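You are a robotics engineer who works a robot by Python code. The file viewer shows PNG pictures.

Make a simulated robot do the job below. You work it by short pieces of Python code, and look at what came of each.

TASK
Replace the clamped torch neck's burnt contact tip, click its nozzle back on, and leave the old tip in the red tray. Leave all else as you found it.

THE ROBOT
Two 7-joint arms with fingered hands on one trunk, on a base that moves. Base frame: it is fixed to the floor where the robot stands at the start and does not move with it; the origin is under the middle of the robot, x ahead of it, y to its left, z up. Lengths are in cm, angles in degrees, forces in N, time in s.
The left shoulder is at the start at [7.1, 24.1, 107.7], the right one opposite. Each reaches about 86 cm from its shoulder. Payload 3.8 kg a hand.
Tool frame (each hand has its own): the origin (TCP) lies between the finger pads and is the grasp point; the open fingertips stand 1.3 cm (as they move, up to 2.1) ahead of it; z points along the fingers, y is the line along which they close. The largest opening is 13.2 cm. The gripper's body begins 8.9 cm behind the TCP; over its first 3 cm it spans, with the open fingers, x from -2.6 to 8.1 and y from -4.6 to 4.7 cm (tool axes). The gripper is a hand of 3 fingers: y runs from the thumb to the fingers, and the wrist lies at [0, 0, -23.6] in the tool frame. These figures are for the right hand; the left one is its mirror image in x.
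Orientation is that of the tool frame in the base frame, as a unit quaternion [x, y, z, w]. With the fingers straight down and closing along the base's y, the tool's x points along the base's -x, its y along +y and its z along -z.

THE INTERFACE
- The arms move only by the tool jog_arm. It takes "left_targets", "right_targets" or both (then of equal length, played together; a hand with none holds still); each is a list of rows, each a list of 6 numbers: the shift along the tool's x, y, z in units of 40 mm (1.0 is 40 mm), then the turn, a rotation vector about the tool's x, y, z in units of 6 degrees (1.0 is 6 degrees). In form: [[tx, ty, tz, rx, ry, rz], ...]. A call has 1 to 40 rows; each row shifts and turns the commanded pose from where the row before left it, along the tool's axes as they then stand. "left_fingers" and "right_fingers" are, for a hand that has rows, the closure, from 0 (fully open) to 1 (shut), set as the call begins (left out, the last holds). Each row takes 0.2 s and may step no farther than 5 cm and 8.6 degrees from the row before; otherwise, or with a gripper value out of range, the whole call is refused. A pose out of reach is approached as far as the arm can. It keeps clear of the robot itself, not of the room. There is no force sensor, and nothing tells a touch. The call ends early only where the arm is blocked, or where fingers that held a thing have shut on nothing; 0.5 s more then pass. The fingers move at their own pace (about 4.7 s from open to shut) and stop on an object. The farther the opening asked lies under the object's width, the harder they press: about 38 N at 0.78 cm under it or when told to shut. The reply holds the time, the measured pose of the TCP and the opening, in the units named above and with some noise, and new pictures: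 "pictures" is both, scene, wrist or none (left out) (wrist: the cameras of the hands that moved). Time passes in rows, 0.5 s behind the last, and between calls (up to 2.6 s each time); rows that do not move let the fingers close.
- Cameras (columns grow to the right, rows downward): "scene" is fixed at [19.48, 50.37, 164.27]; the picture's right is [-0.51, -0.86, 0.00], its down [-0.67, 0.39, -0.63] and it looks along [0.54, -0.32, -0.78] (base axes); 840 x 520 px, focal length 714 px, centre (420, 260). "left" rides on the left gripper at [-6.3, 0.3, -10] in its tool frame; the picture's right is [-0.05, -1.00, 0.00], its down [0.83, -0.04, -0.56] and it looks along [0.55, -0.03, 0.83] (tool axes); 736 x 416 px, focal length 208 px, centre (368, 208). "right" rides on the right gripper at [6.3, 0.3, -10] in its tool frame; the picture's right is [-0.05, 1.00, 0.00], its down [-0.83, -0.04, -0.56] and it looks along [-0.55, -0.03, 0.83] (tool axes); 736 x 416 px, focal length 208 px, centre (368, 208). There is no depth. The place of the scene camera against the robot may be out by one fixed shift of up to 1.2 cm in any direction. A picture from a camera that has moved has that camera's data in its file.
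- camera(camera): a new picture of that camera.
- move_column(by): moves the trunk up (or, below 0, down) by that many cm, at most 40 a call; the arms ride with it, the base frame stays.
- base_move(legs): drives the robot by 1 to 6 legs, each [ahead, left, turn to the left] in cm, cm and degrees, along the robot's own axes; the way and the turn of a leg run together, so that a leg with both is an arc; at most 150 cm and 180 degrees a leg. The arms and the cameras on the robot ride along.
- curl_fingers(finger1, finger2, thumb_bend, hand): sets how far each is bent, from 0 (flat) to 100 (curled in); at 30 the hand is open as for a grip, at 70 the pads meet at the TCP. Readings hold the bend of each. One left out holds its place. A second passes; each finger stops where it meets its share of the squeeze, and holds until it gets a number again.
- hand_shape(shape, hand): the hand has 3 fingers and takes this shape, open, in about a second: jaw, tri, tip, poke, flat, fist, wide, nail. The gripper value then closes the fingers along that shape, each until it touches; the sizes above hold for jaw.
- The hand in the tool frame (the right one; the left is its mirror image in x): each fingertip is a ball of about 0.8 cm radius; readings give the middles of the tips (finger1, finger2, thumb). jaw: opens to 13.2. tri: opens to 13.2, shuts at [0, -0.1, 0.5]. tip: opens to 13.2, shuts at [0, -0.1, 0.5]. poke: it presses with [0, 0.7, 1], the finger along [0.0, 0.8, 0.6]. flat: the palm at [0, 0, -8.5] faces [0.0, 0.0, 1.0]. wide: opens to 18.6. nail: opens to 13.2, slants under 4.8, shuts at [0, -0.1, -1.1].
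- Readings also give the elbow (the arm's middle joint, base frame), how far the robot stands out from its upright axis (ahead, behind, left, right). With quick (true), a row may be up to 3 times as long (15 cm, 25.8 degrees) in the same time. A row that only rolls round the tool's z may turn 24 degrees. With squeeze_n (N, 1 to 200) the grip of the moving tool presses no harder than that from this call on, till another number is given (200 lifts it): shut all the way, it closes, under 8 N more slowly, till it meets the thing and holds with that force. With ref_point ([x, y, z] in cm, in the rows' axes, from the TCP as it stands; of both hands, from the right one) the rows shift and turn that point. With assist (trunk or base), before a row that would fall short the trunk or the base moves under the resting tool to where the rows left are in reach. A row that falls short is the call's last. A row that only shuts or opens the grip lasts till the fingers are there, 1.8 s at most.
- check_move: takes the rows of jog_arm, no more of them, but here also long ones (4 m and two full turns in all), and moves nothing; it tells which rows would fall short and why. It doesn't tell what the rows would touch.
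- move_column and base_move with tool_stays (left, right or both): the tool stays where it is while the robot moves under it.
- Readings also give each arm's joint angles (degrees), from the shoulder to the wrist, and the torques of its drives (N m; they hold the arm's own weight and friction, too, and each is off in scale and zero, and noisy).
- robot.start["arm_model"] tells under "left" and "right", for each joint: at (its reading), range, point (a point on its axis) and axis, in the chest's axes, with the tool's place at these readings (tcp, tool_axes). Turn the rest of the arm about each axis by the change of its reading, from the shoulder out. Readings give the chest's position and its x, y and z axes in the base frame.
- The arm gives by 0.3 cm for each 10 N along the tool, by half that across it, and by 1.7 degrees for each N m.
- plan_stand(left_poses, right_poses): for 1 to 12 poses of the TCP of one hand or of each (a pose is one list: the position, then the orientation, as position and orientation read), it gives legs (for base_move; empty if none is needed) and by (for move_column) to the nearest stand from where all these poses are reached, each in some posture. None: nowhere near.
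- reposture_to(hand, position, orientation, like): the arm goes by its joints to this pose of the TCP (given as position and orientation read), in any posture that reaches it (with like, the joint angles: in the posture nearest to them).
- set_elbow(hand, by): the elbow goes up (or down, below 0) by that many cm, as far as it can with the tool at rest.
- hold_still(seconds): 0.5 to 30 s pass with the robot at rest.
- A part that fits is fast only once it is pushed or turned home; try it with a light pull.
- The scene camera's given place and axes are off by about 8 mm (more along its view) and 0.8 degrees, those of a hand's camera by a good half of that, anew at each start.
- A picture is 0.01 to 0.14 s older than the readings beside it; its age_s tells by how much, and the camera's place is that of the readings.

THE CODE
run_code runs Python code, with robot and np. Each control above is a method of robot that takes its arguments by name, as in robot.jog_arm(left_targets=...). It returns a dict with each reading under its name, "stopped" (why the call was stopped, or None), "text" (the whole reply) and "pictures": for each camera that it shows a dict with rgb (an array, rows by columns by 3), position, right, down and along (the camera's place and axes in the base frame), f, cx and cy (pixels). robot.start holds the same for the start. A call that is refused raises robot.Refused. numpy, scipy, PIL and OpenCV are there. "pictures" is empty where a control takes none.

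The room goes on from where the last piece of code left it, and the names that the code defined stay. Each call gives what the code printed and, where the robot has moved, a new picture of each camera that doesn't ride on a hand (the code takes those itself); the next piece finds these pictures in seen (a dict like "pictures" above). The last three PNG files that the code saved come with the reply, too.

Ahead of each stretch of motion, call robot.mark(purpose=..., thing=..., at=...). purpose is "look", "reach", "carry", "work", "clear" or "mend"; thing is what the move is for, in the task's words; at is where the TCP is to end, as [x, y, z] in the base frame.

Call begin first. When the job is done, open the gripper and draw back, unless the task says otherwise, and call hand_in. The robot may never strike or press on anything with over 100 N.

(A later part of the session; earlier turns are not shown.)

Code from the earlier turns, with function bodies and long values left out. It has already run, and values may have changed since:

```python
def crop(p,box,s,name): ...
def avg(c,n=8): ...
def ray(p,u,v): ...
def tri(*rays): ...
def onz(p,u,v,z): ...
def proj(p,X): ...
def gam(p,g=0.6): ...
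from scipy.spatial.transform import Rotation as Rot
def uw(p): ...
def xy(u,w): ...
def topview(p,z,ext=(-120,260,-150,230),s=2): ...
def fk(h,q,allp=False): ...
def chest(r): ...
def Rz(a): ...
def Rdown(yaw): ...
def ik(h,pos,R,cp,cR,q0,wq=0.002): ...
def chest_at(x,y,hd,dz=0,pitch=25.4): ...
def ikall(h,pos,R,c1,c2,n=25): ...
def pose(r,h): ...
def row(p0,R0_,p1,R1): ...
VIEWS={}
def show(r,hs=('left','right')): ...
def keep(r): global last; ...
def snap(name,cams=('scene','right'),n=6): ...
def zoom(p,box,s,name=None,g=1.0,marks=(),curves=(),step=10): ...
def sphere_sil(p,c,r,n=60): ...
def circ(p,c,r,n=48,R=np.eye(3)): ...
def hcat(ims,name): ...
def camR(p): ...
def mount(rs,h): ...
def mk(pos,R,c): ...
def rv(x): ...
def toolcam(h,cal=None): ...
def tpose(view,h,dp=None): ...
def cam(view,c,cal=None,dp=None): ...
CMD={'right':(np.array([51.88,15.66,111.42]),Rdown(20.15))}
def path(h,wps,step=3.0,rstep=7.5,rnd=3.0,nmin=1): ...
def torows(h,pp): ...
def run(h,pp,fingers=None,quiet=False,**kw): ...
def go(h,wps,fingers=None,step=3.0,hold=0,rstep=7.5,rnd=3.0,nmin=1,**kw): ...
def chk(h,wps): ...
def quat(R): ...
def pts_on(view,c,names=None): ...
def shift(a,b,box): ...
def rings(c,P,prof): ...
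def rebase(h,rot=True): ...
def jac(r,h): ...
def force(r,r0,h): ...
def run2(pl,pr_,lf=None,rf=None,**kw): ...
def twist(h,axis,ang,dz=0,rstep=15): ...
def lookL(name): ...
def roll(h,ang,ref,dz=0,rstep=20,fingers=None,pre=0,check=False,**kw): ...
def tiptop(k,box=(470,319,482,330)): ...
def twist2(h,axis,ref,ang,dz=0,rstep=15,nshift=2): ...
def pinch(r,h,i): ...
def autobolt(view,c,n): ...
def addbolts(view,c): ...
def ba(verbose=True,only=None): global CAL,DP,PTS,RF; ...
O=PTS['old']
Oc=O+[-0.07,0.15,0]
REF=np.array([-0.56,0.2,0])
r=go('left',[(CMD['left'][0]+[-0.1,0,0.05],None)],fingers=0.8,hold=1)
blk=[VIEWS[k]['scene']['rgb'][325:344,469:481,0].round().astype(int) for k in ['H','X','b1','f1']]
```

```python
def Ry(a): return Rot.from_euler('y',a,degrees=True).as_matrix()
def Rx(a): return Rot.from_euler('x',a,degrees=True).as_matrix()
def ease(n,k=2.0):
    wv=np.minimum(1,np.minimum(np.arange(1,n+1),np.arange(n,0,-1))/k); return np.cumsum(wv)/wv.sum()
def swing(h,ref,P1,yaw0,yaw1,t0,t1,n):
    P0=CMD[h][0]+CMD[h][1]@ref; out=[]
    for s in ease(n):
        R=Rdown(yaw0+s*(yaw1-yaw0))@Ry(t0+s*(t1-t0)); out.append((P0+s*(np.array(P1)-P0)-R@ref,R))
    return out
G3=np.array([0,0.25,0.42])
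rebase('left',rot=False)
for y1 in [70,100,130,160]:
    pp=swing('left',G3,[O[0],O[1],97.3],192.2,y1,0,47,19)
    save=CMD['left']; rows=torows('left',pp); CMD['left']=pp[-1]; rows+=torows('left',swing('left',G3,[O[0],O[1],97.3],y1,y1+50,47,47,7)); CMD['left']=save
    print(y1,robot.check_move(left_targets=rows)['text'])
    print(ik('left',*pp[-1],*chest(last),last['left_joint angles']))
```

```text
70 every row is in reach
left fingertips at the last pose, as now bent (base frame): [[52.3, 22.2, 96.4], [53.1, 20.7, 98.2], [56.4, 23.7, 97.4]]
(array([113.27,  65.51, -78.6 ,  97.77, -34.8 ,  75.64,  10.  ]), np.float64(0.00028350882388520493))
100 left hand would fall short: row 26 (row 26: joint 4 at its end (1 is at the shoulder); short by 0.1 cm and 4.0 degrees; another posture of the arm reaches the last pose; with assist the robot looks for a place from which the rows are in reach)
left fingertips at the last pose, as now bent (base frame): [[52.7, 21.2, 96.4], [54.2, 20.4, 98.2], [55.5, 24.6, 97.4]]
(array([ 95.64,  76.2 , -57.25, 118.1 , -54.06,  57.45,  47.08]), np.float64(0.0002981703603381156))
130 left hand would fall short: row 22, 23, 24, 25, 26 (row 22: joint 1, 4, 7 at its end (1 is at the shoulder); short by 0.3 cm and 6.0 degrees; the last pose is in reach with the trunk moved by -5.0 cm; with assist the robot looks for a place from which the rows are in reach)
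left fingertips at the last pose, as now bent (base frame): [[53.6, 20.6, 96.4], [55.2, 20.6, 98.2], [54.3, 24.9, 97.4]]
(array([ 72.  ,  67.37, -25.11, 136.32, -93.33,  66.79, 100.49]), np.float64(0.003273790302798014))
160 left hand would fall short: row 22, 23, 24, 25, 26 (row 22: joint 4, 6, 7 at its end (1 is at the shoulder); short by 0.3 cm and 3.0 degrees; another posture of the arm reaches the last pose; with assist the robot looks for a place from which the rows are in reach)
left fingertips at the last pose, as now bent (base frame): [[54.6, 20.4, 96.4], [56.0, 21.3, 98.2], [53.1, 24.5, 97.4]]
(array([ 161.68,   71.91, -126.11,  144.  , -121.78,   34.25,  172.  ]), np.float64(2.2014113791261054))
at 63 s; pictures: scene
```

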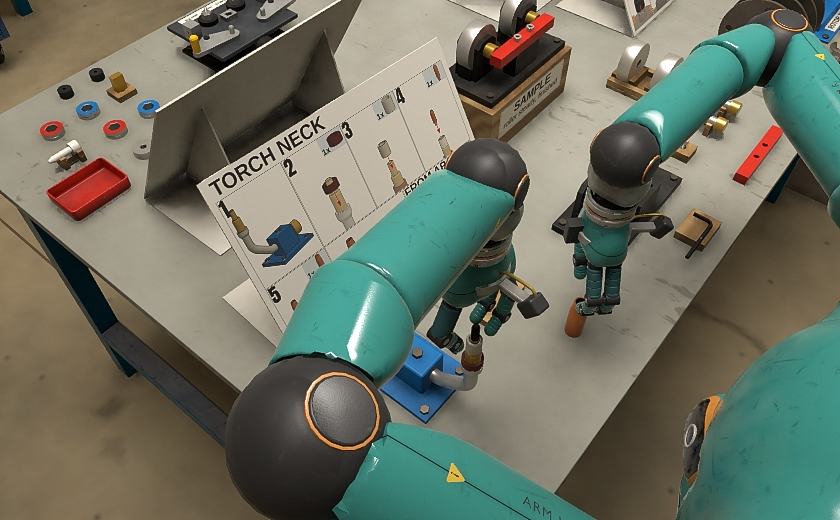

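```python
robot.mark(purpose='mend',thing='burnt contact tip',at=[54.6,22.6,97.6])
pp=swing('left',G3,[O[0],O[1],97.3],192.2,70,0,47,18)
r=run('left',pp); rY=r
def lookT(name,h='left'):
    v=snap(name,(h,'scene')); c=cam(name,h); p,R=pose(last,h)
    print('tips rel. axis base',(p+np.array(last[h+'_fingertips'])@R.T-O+[0,0,2.6]).round(2).tolist())
    hcat([zoom(c,(310,150,430,260),8,g=.5,marks=[proj(c,O),proj(c,O-[0,0,2.6])]),zoom(v['scene'],(440,280,520,390),8,g=.7)],'a.png')
lookT('g1')
```

```text
t 67.0 stopped None base [16.58, 3.46, 20.1] chest [20.43, 4.66, 108.86]
left [54.64 22.6  97.77] yaw,tilt y,x [ 76.23  14.56 -45.55] gap 2.65 tip [62.0, 62.0, 62.0] [[-1.14, 2.03, 0.51], [1.22, 2.11, 0.49], [0.04, -2.21, 0.4]]
   q [109.0, 64.8, -73.1, 97.6, -37.3, 77.4, 12.2] tau [14.18, 3.89, 6.48, -0.46, 0.52, -0.09, -0.01]
   cmd [54.58 22.64 97.59] err [ 0.06 -0.04  0.18]
tips rel. axis base [[-1.37, 1.23, 0.89], [-1.99, -0.23, 2.63], [2.37, -0.89, 1.82]]
at 67 s; pictures: scene, a.png
```

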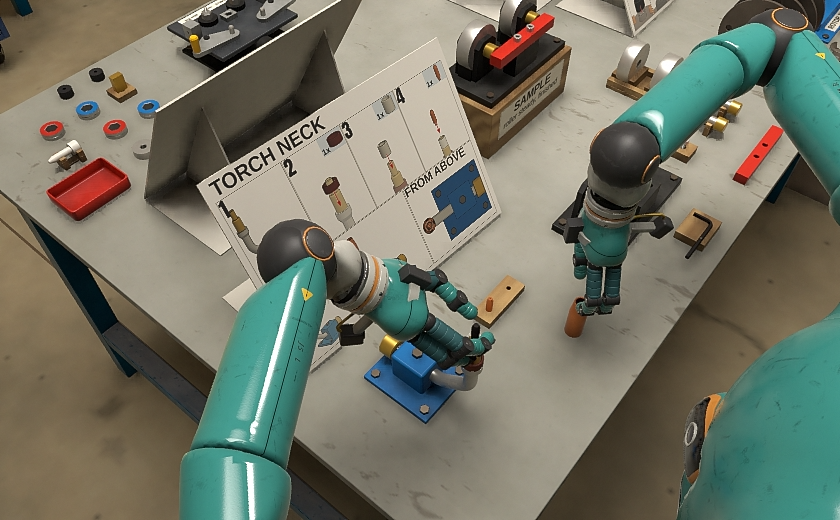

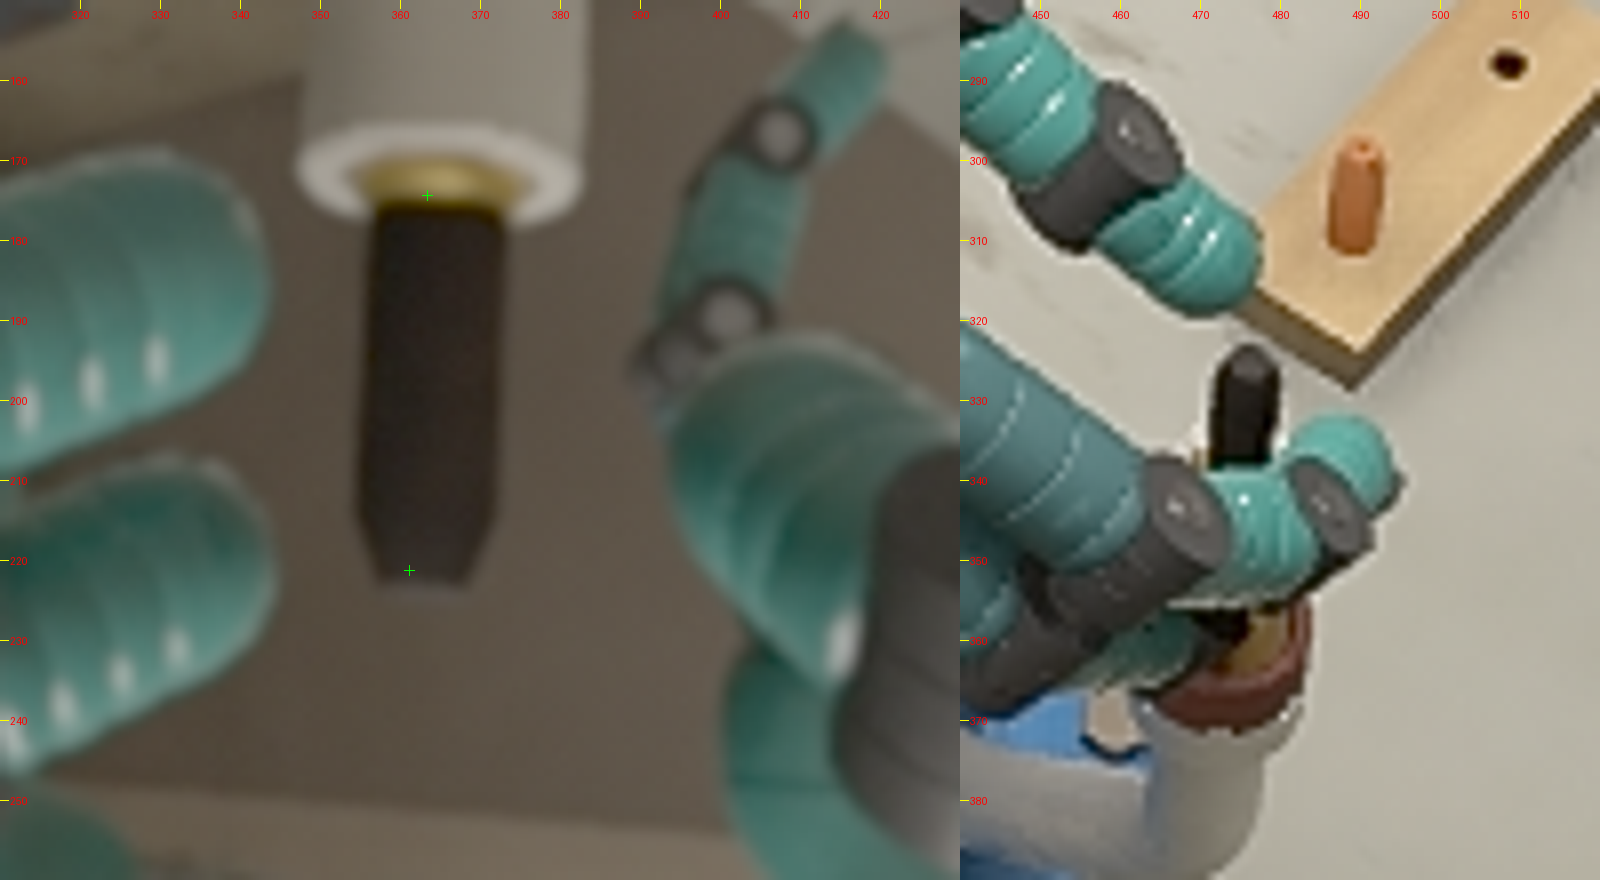

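```python
r=go('left',[(CMD['left'][0]+[0,0,-0.12],None)],fingers=1.0,hold=3,squeeze_n=70); print(force(r,rY,'left'))
lookT('h1')
```

```text
t 68.3 stopped None base [16.58, 3.46, 20.1] chest [20.42, 4.66, 108.86]
left [54.69 22.62 97.58] yaw,tilt y,x [ 76.34  14.43 -45.5 ] gap 0.3 tip [68.0, 69.0, 70.0] [[-1.19, 1.11, 0.5], [1.21, 1.05, 0.49], [0.04, -0.84, 0.4]]
   q [108.9, 64.8, -73.2, 97.6, -37.5, 77.4, 12.2] tau [14.33, 3.3, 6.26, -0.54, 0.41, -0.41, 0.01]
   cmd [54.58 22.64 97.47] err [ 0.11 -0.02  0.11]
[ 1.06 -1.3  -0.98]
tips rel. axis base [[-0.44, 0.98, 0.67], [-0.93, -0.57, 2.43], [1.13, -0.4, 1.63]]
at 68 s; pictures: scene, a.png
```

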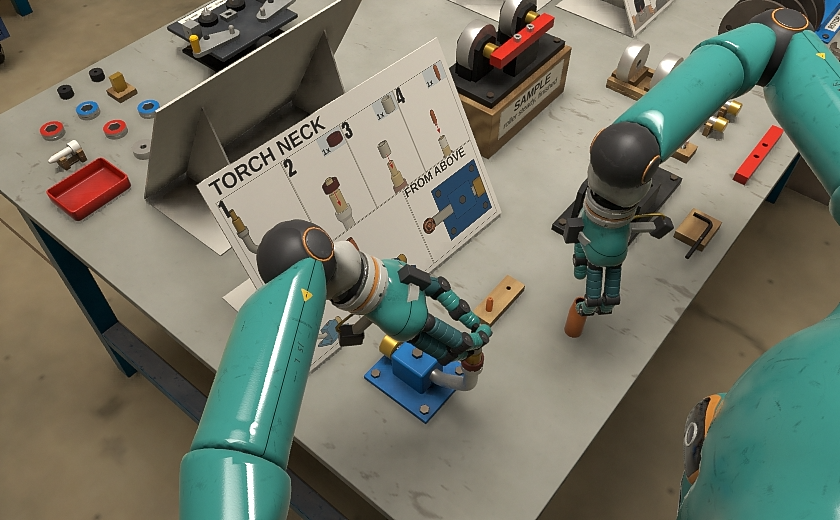

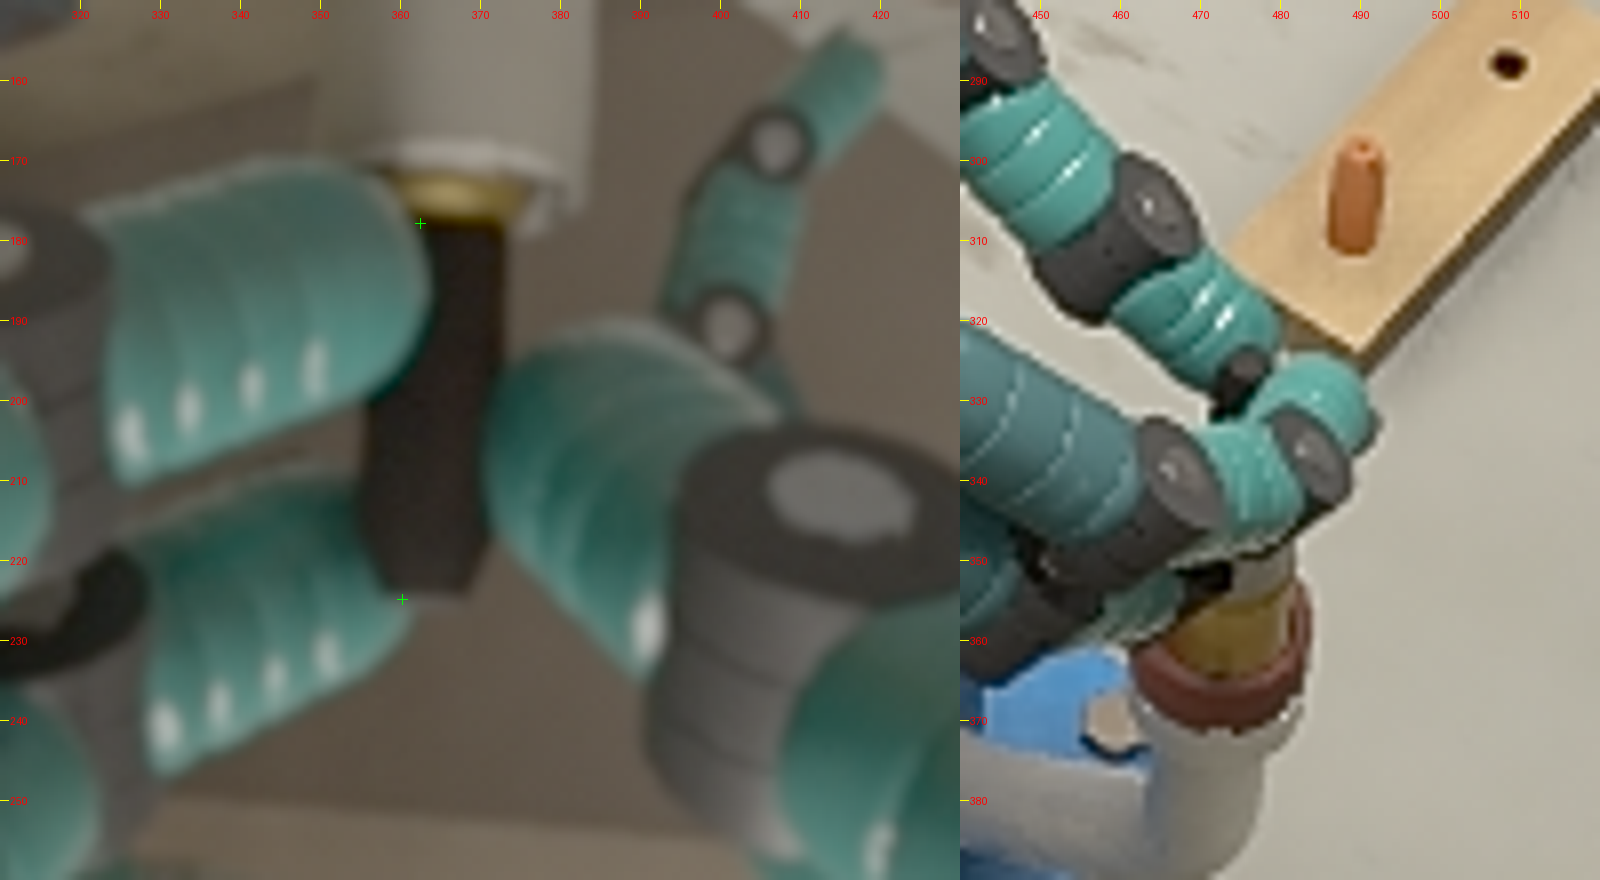

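```python
r=go('left',[],hold=3); print(force(r,rY,'left'))
lookT('i1')
```

```text
t 69.0 stopped None base [16.58, 3.46, 20.1] chest [20.43, 4.65, 108.86]
left [54.68 22.58 97.56] yaw,tilt y,x [ 76.38  14.83 -44.91] gap 0.38 tip [68.0, 70.0, 70.0] [[-1.19, 1.11, 0.5], [1.19, 0.81, 0.45], [-0.02, -0.85, 0.35]]
   q [109.3, 64.6, -73.4, 97.4, -37.7, 77.8, 12.7] tau [13.94, 3.75, 6.48, -0.58, 0.57, -0.15, -0.15]
   cmd [54.58 22.64 97.47] err [ 0.1  -0.06  0.09]
[ 0.09 -0.4  -0.09]
tips rel. axis base [[-0.46, 0.95, 0.66], [-0.7, -0.65, 2.42], [1.16, -0.37, 1.59]]
at 69 s; pictures: scene, a.png
```

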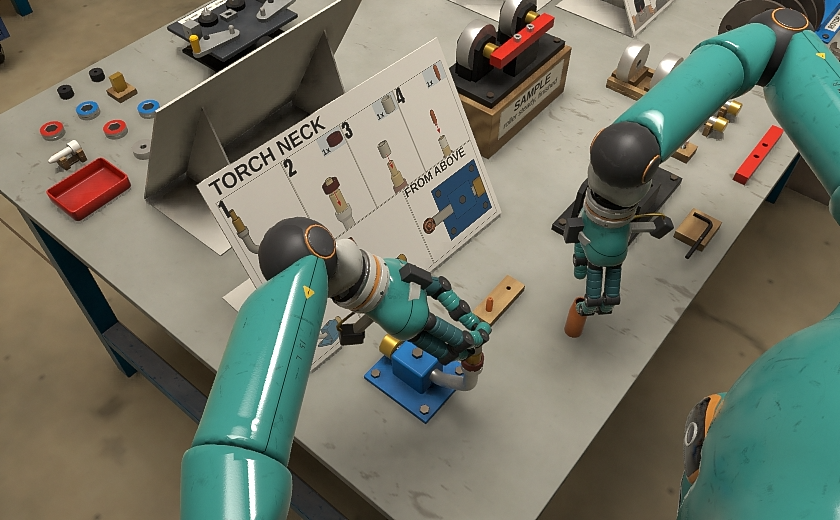

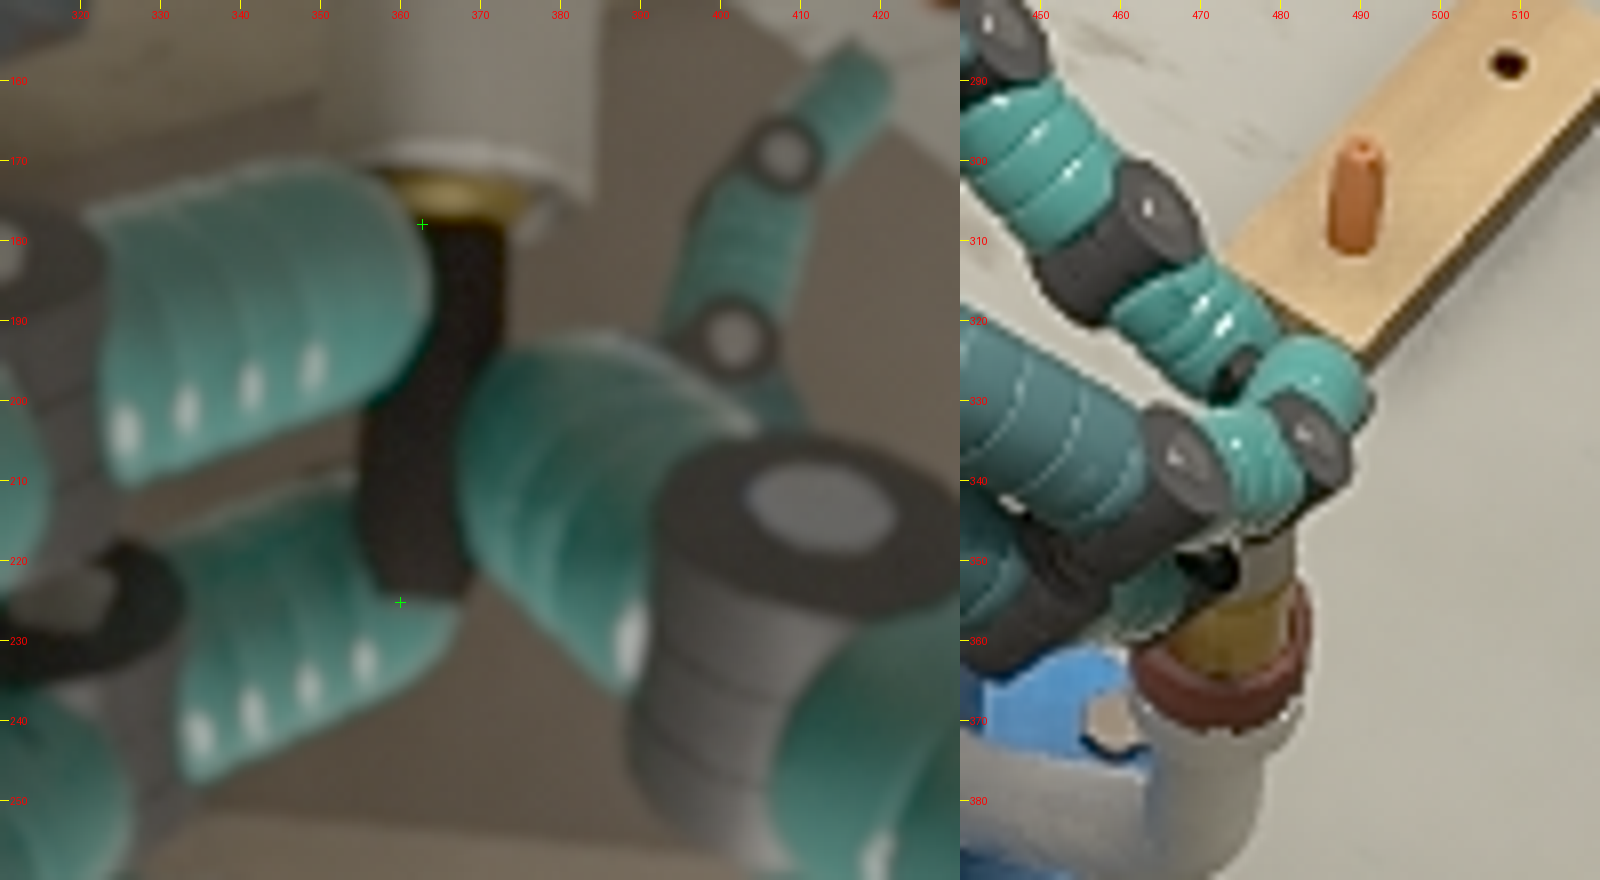

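```python
robot.mark(purpose='work',thing='burnt contact tip',at=[54.4,22.8,97.5])
r=run('left',twist('left',O,42,0,8.5)); print(force(r,rY,'left'))
lookT('j1')
def pat(ks,n=10):
    blk=[VIEWS[k]['scene']['rgb'][322:343,469:481,0].round().astype(int) for k in ks]
    for i in range(21): print(322+i,' | '.join(' '.join('%3d'%x for x in b[i]) for b in blk))
hcat([zoom(VIEWS[k]['scene'],(462,316,488,350),20,g=.7) for k in ['H','j1']],'b.png'); pat(['X','j1'])
```

```text
t 70.6 stopped None base [16.58, 3.46, 20.1] chest [20.35, 4.74, 108.6]
left [54.41 22.94 97.66] yaw,tilt y,x [105.53 -15.48 -44.91] gap 0.37 tip [70.0, 71.0, 70.0] [[-1.2, 0.95, 0.38], [1.15, 0.63, 0.44], [-0.05, -0.74, 0.36]]
   q [114.3, 84.2, -81.6, 126.4, -54.2, 40.1, 55.9] tau [10.02, 3.04, 5.85, -1.01, 0.05, -0.21, -0.16]
   cmd [54.35 22.81 97.47] err [0.06 0.13 0.19]
[ 4.64 -3.11 -6.71]
tips rel. axis base [[-0.92, 0.65, 0.83], [0.0, -0.75, 2.5], [0.94, 0.57, 1.67]]
322 160 159 160 151 146 142 155 141 148 111  63  66 | 141  83  57  52  49  85 125  82  59  60  64  59
323 163 161 160 156 174  93  24  20  76 118 114  76 | 146  78  52  58  55  45  29  36  54  54  59  59
324 164 163 168 179  94  18  15  16  15  69 137 138 |  60  63  50  63  39  30  37  39  52  51  44  58
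325 165 167 174  95  16  21  25  25  18  14  75 136 |  72  60  54  62  10  46  46  43  44  51  47  57
326 167 174 175  30   2  27  29  27  28  10  26 162 |  53  53  57  14   0  49  56  49  33  45  46  53
327 168 179 111  11   8  13  15  19  17   5  13 121 |  57  43  61   0   6  14  27  37  19  25  44  46
328 168 185  99  10  10  13  13  10  10   4  22 154 |  53  34  48   0  10  14  14  10   1  20  37  44
329 168 189  76   3  11  11  12  12  10   4  25 166 |  42  35  50   0   8  14  12  11   4   0  29  48
330 169 194  83   6  11  12  11  10  10   2  23 160 |  20  30  37   0   8  13  11  10   6   0  18  64
331 170 200  34   0  10  11  10   9   8   1  31 193 |  19  22  30   2   9  11   7   9   6   0  19 160
332 172 208  35   4  10   9   8   9   8   0  32 192 |   9   8   4   0   1   0   0   0   0   0  31 213
333 170 177  28   6  11   9   8   7   6   5  78 184 |  54  80  18   0  26  22  24  22  20  42  62 148
334 127 144  20   4  10   9   9   8   4   4  77 183 | 106 102 102  86  80  69  77  74  71  67  63  64
335 144 156  25   6  10   9   8   7   5   1  69 186 |  48  56  74  82  83  67  57  64  62  58  56  55
336  78  86   9   6   9   9   8   7   4  18 122 170 |  74  38  52  60  69  95  68  53  88  64  57  56
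337  44  78  10   6   7   7   7   7   5   4  69 158 |  76  60  40  50  50  85 103  59  46  65  56  56
338  67  71   9   6   7   7   7   6   6  11  85 133 |  66  80  55  46  46  42 105  96  58  42  64  56
339  74 114  25   4   7   5   5   4   3  13  71 126 |  60  68  71  57  57  47  40 135  82  54  92  58
340  71  90  84  22   4   4   4   7  13  66  54 125 |  58  60  72  48  54  51  40  84  85  57  41  58
341  99  56  97  93  31  38  37  61  64  67  71 142 |  55  56  64  54  46  48  40  54  92  62  43  67
342 152  86  32  51  66  73  68  62  40  35 151 142 |  58  57  58  63  44  47  41  33  91  66  42  68
at 71 s; pictures: scene, a.png, b.png
```

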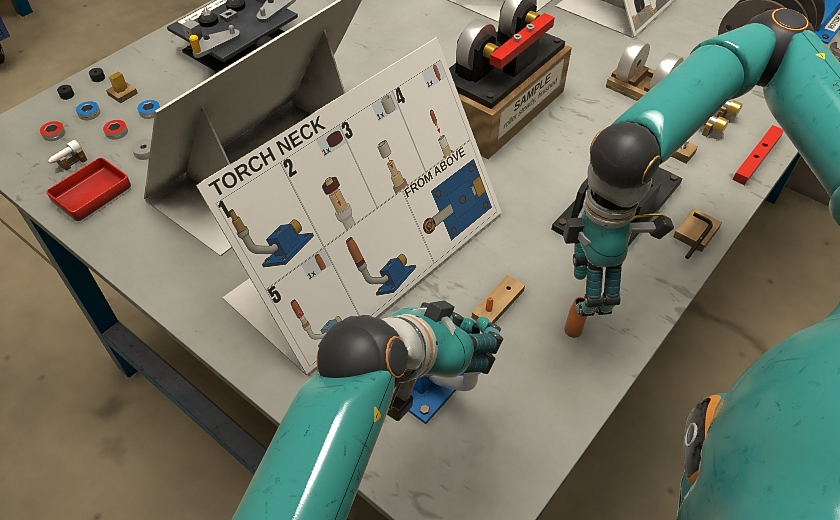

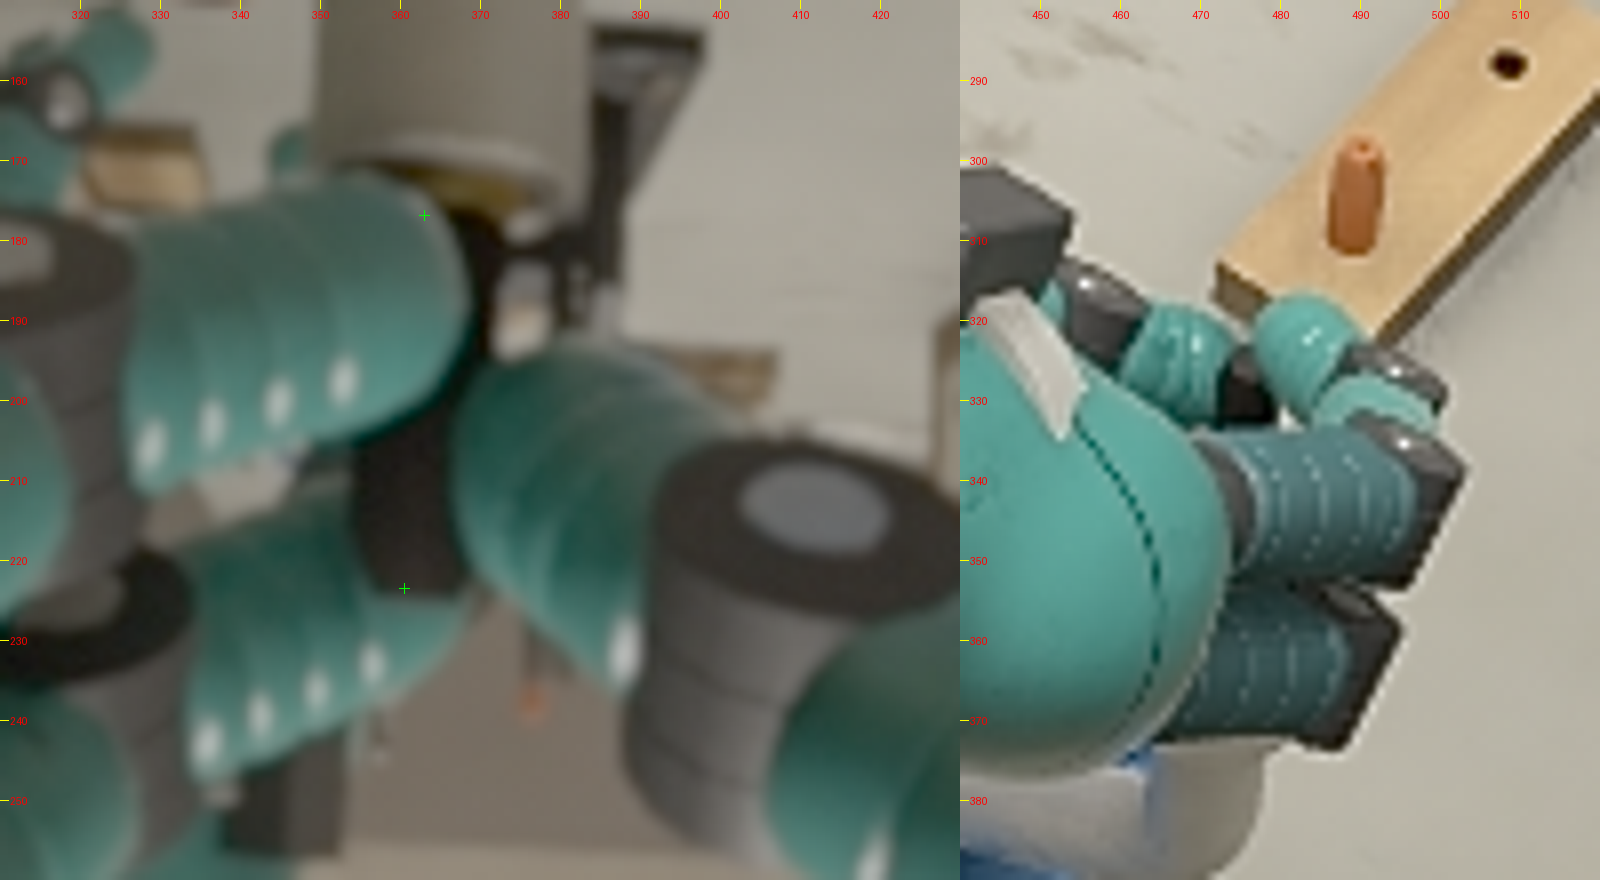

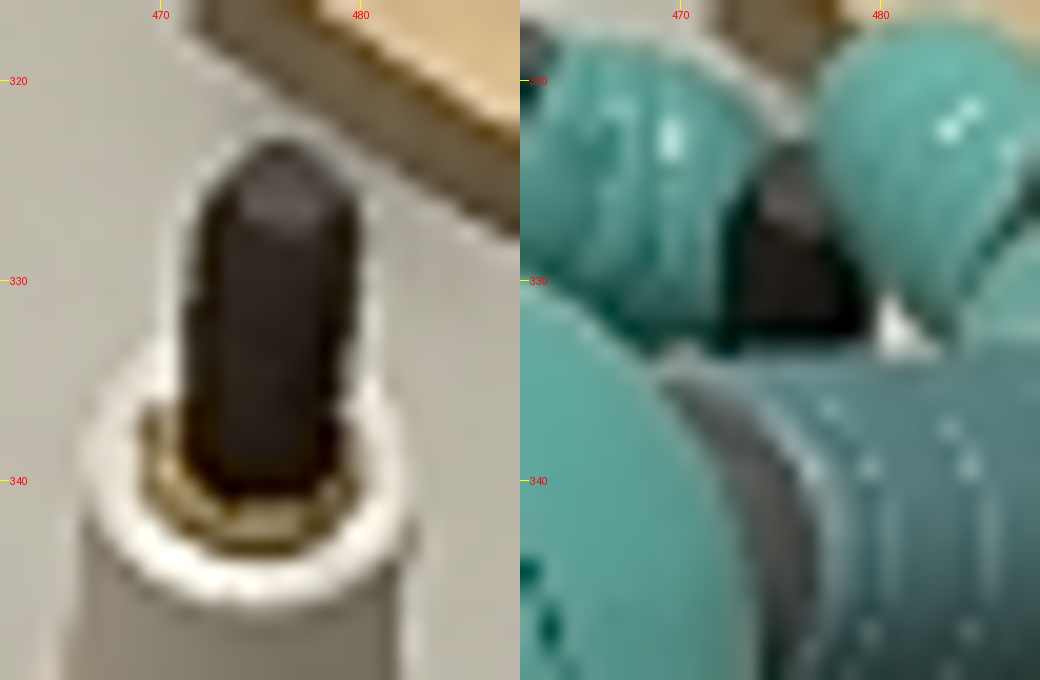

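```python
r=go('left',[],fingers=0.8,hold=1); print(force(VIEWS['j1']['r'],r,'left'))
lookT('k1'); VIEWS['k1']['scene']=avg('scene',16)
hcat([zoom(VIEWS[k]['scene'],(462,316,488,350),20,g=.7) for k in ['H','k1']],'b.png'); pat(['H','k1'])
J=jac(r,'left'); dt=np.array(VIEWS['j1']['r']['left_joint torques'])-r['left_joint torques']; print(dt, np.linalg.lstsq(J.T,dt,rcond=None)[0])
```

```text
t 72.0 stopped None base [16.58, 3.46, 20.1] chest [20.33, 4.76, 108.61]
left [54.34 22.81 97.55] yaw,tilt y,x [105.11 -15.79 -45.19] gap 2.61 tip [62.0, 62.0, 62.0] [[-1.22, 2.13, 0.49], [1.18, 2.17, 0.52], [0.02, -2.3, 0.36]]
   q [114.0, 84.3, -81.5, 126.6, -54.3, 39.8, 55.5] tau [10.33, 2.58, 5.96, -0.88, 0.2, -0.54, 0.05]
   cmd [54.35 22.81 97.47] err [-0.01 -0.    0.08]
[-0.85  1.88 -0.17]
tips rel. axis base [[-2.05, 0.02, 0.62], [-1.48, -1.53, 2.36], [2.34, 0.97, 1.62]]
322 161 160 160 153 145 139 148 134 143 110  64  68 | 161 159 159 150 143 139 148 119 146 111  66  68
323 163 160 161 156 171  95  39  40  82 118 116  77 | 162 160 160 154 169  94  41  38  73 114 116  78
324 164 163 166 178  96  43  50  50  44  77 133 130 | 164 162 164 175  94  39  46  49  42  70 133 130
325 166 168 174  95  31  54  56  57  50  47  73 129 | 165 166 172  95  26  52  56  57  52  50  75 129
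326 166 173 176  30  15  57  62  60  63  34  27 154 | 165 173 174  30  12  52  61  61  61  35  26 154
327 168 179 113  15  22  24  34  44  38  18  16 117 | 168 179 111  13  17  18  32  31  17  17  15 117
328 169 186 100  14  24  23  25  23  24  18  16 122 | 169 184 101  13  18  18  18  18  16  16  14 121
329 170 190  78  12  24  24  24  22  20  16  24 160 | 169 189  78   8  16  17  16  16  15  14  24 159
330 169 193  83  16  21  22  22  20  17  11  21 154 | 169 193  84  12  18  15  15  15  14  12  21 152
331 170 200  33  11  21  21  20  18  15  10  29 188 | 169 199  33  11  18  15  14  14  13   7  29 185
332 167 200  31  16  21  18  18  17  15   5  32 189 | 166 197  30  12  15  15  13  12  10   2  30 185
333 208 231  40  16  22  20  17  16  12   6  77 180 | 220 255  49   9  14  14  13  14  12   6  74 178
334 217 233  40  14  22  21  20  15  11  10 100 190 | 250 236  38   3   5   6   7   9   8   2  80 187
335 228 230  42  14  20  19  18  12  10   7  98 240 | 216 217  31   6   3   0   0   1   0   3  95 196
336 121 138  22  15  18  20  16  12  10  24 154 226 |  46  71  68 112  96  72  66  73  59  32  84 167
337  72 130  24  17  16  16  16  14  12   7  84 210 |  65  44  61  68  77  81  68  60  73  66  61  59
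338 104 119  21  16  16  15  15  13  13  11  86 175 |  82  48  46  52  55  74  84  62  57  81  69  62
339 114 180  44   9  14  13  13  14  11  18  82 166 |  71  81  42  45  47  42  83  80  51  44  67  59
340  93 126 123  33   6  12  12  14  18  84  58 163 |  63  73  64  62  57  44  73 105  78  52  83  58
341 153  97 116 122  54  84  82  89  64  70  99 238 |  60  64  73  53  55  50  36  97  85  66  48  82
342 255 150  60  77 107 124 119 103  54  72 234 253 |  57  58  68  52  48  47  38  74 112  69  50  96
[-0.31  0.46 -0.11 -0.13 -0.15  0.33 -0.21] [-0.31  2.67 -0.12 -0.28  0.01 -0.48]
at 72 s; pictures: scene, a.png, b.png
```

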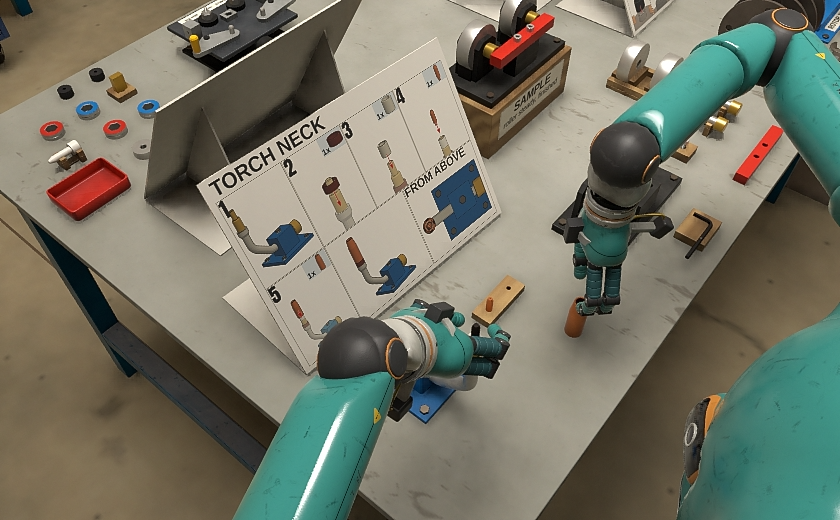

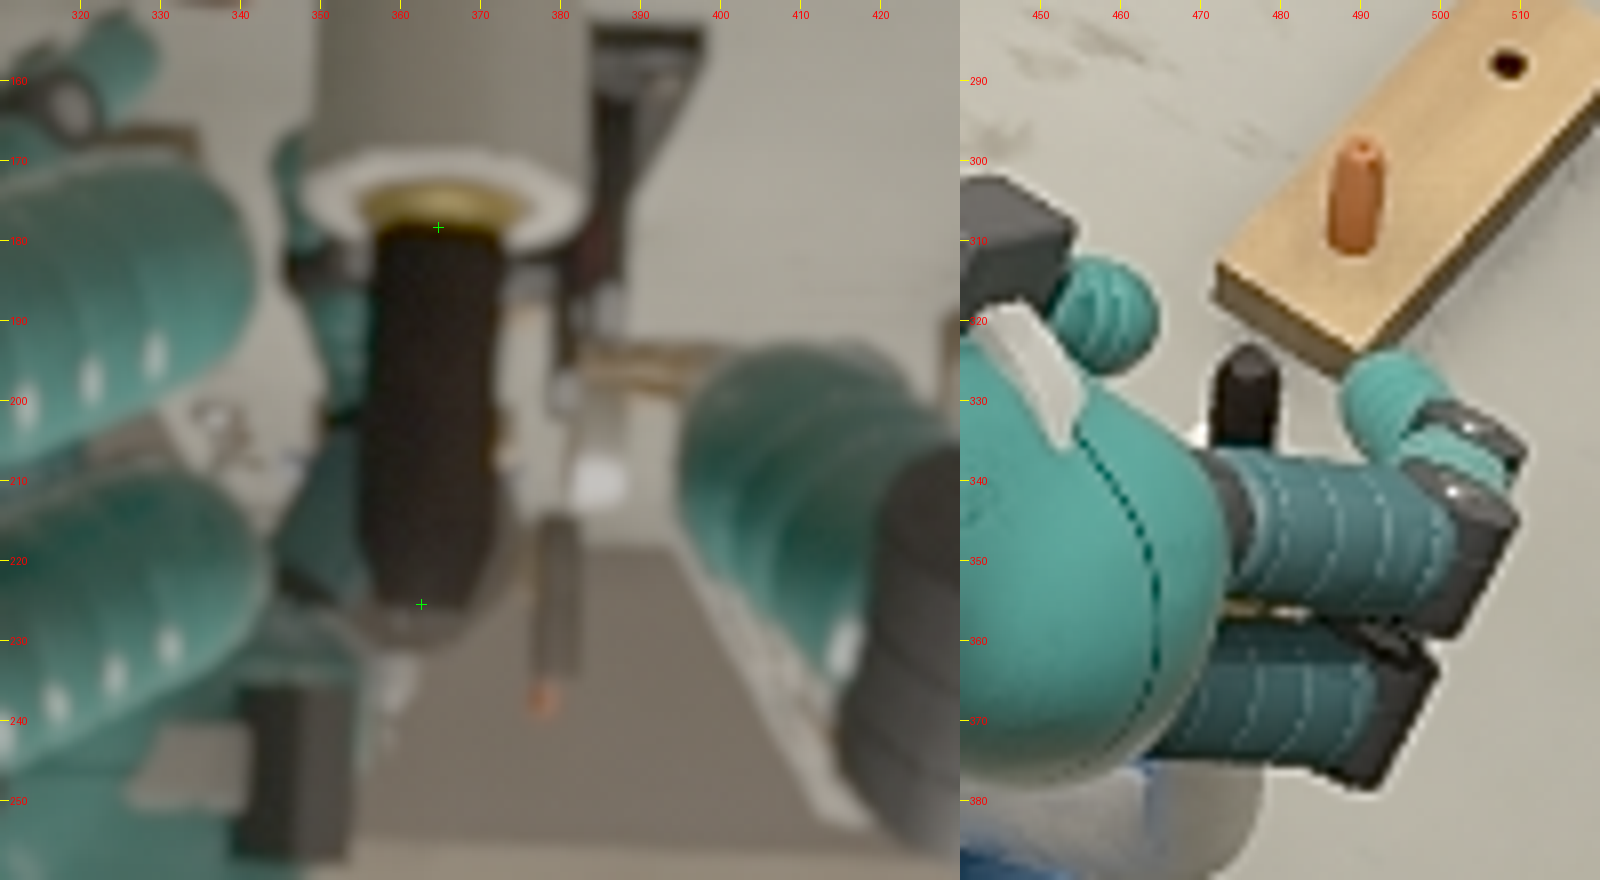

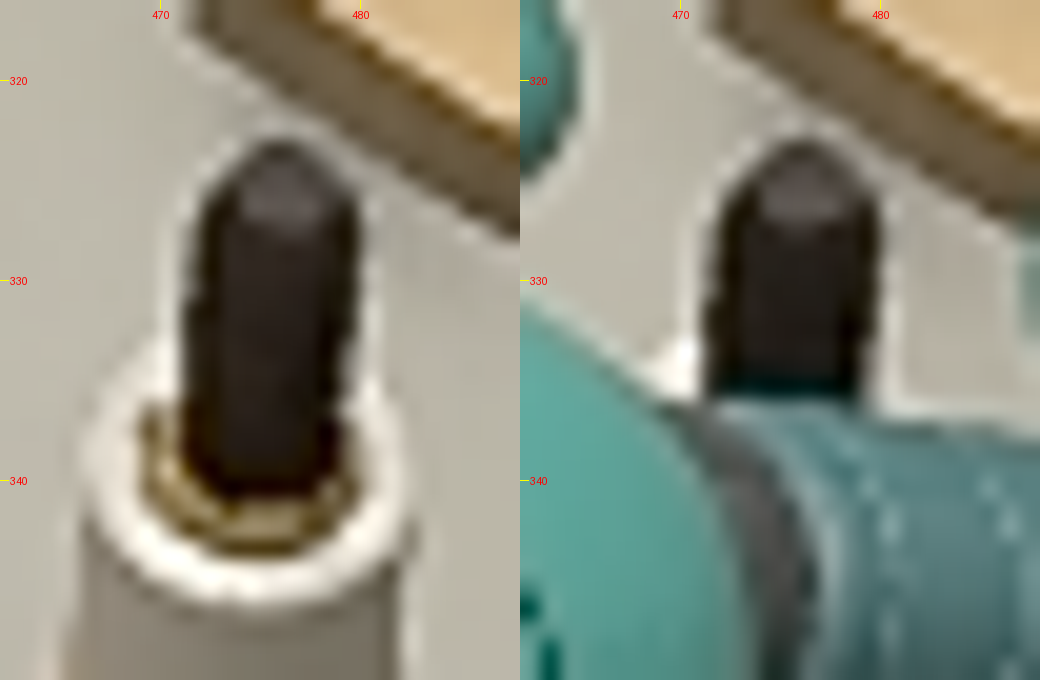

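```python
REF=np.array([-0.58,0.1,0.42])
P0=CMD['left'][0]+CMD['left'][1]@REF; P1=np.r_[O[:2],96.8]; pp=[]
for s in ease(18):
    k=min(1,s/0.45); k=1-(1-k)**2
    R=Rdown(112+s*(-148-112))@Ry(47*(1-k)); pp.append((P0+k*(P1-P0)+[0,0,0.3*np.sin(np.pi*s)]-R@REF,R))
print(robot.check_move(left_targets=torows('left',pp))['text'])
robot.mark(purpose='work',thing='burnt contact tip',at=[float(x) for x in pp[-1][0]])
r=run('left',pp,quick=True); rY=r
def lookL(name,h='left'):
    v=snap(name,(h,'scene')); c=cam(name,h)
    p,R=pose(last,h); print('axis in tool',R.T@(O-p))
    hcat([zoom(c,(310,140,430,250),8,g=.5 if h=='left' else .8,curves=rings(c,O,[(0,.3),(-2.9,.9)])),zoom(v['scene'],(440,280,520,390),8,g=.7)],'a.png')
lookL('l1')
```

```text
every row is in reach
left fingertips at the last pose, as now bent (base frame): [[54.9, 20.4, 96.8], [56.9, 21.6, 96.8], [53.6, 24.7, 96.9]]
t 76.0 stopped None base [16.58, 3.46, 20.1] chest [20.34, 4.76, 108.58]
left [54.68 22.9  97.2 ] yaw,tilt y,x [-147.95    0.16   -0.28] gap 2.6 tip [62.0, 62.0, 62.0] [[-1.22, 2.13, 0.49], [1.22, 2.1, 0.49], [0.02, -2.3, 0.36]]
   q [116.8, 51.2, -63.5, 111.1, -76.4, 99.2, -170.2] tau [13.92, 3.42, 5.93, -0.7, -0.01, 0.02, 0.07]
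   cmd [54.68 22.83 97.22] err [ 0.    0.07 -0.02]
axis in tool [-0.63  0.16 -1.1 ]
at 76 s; pictures: scene, a.png
```

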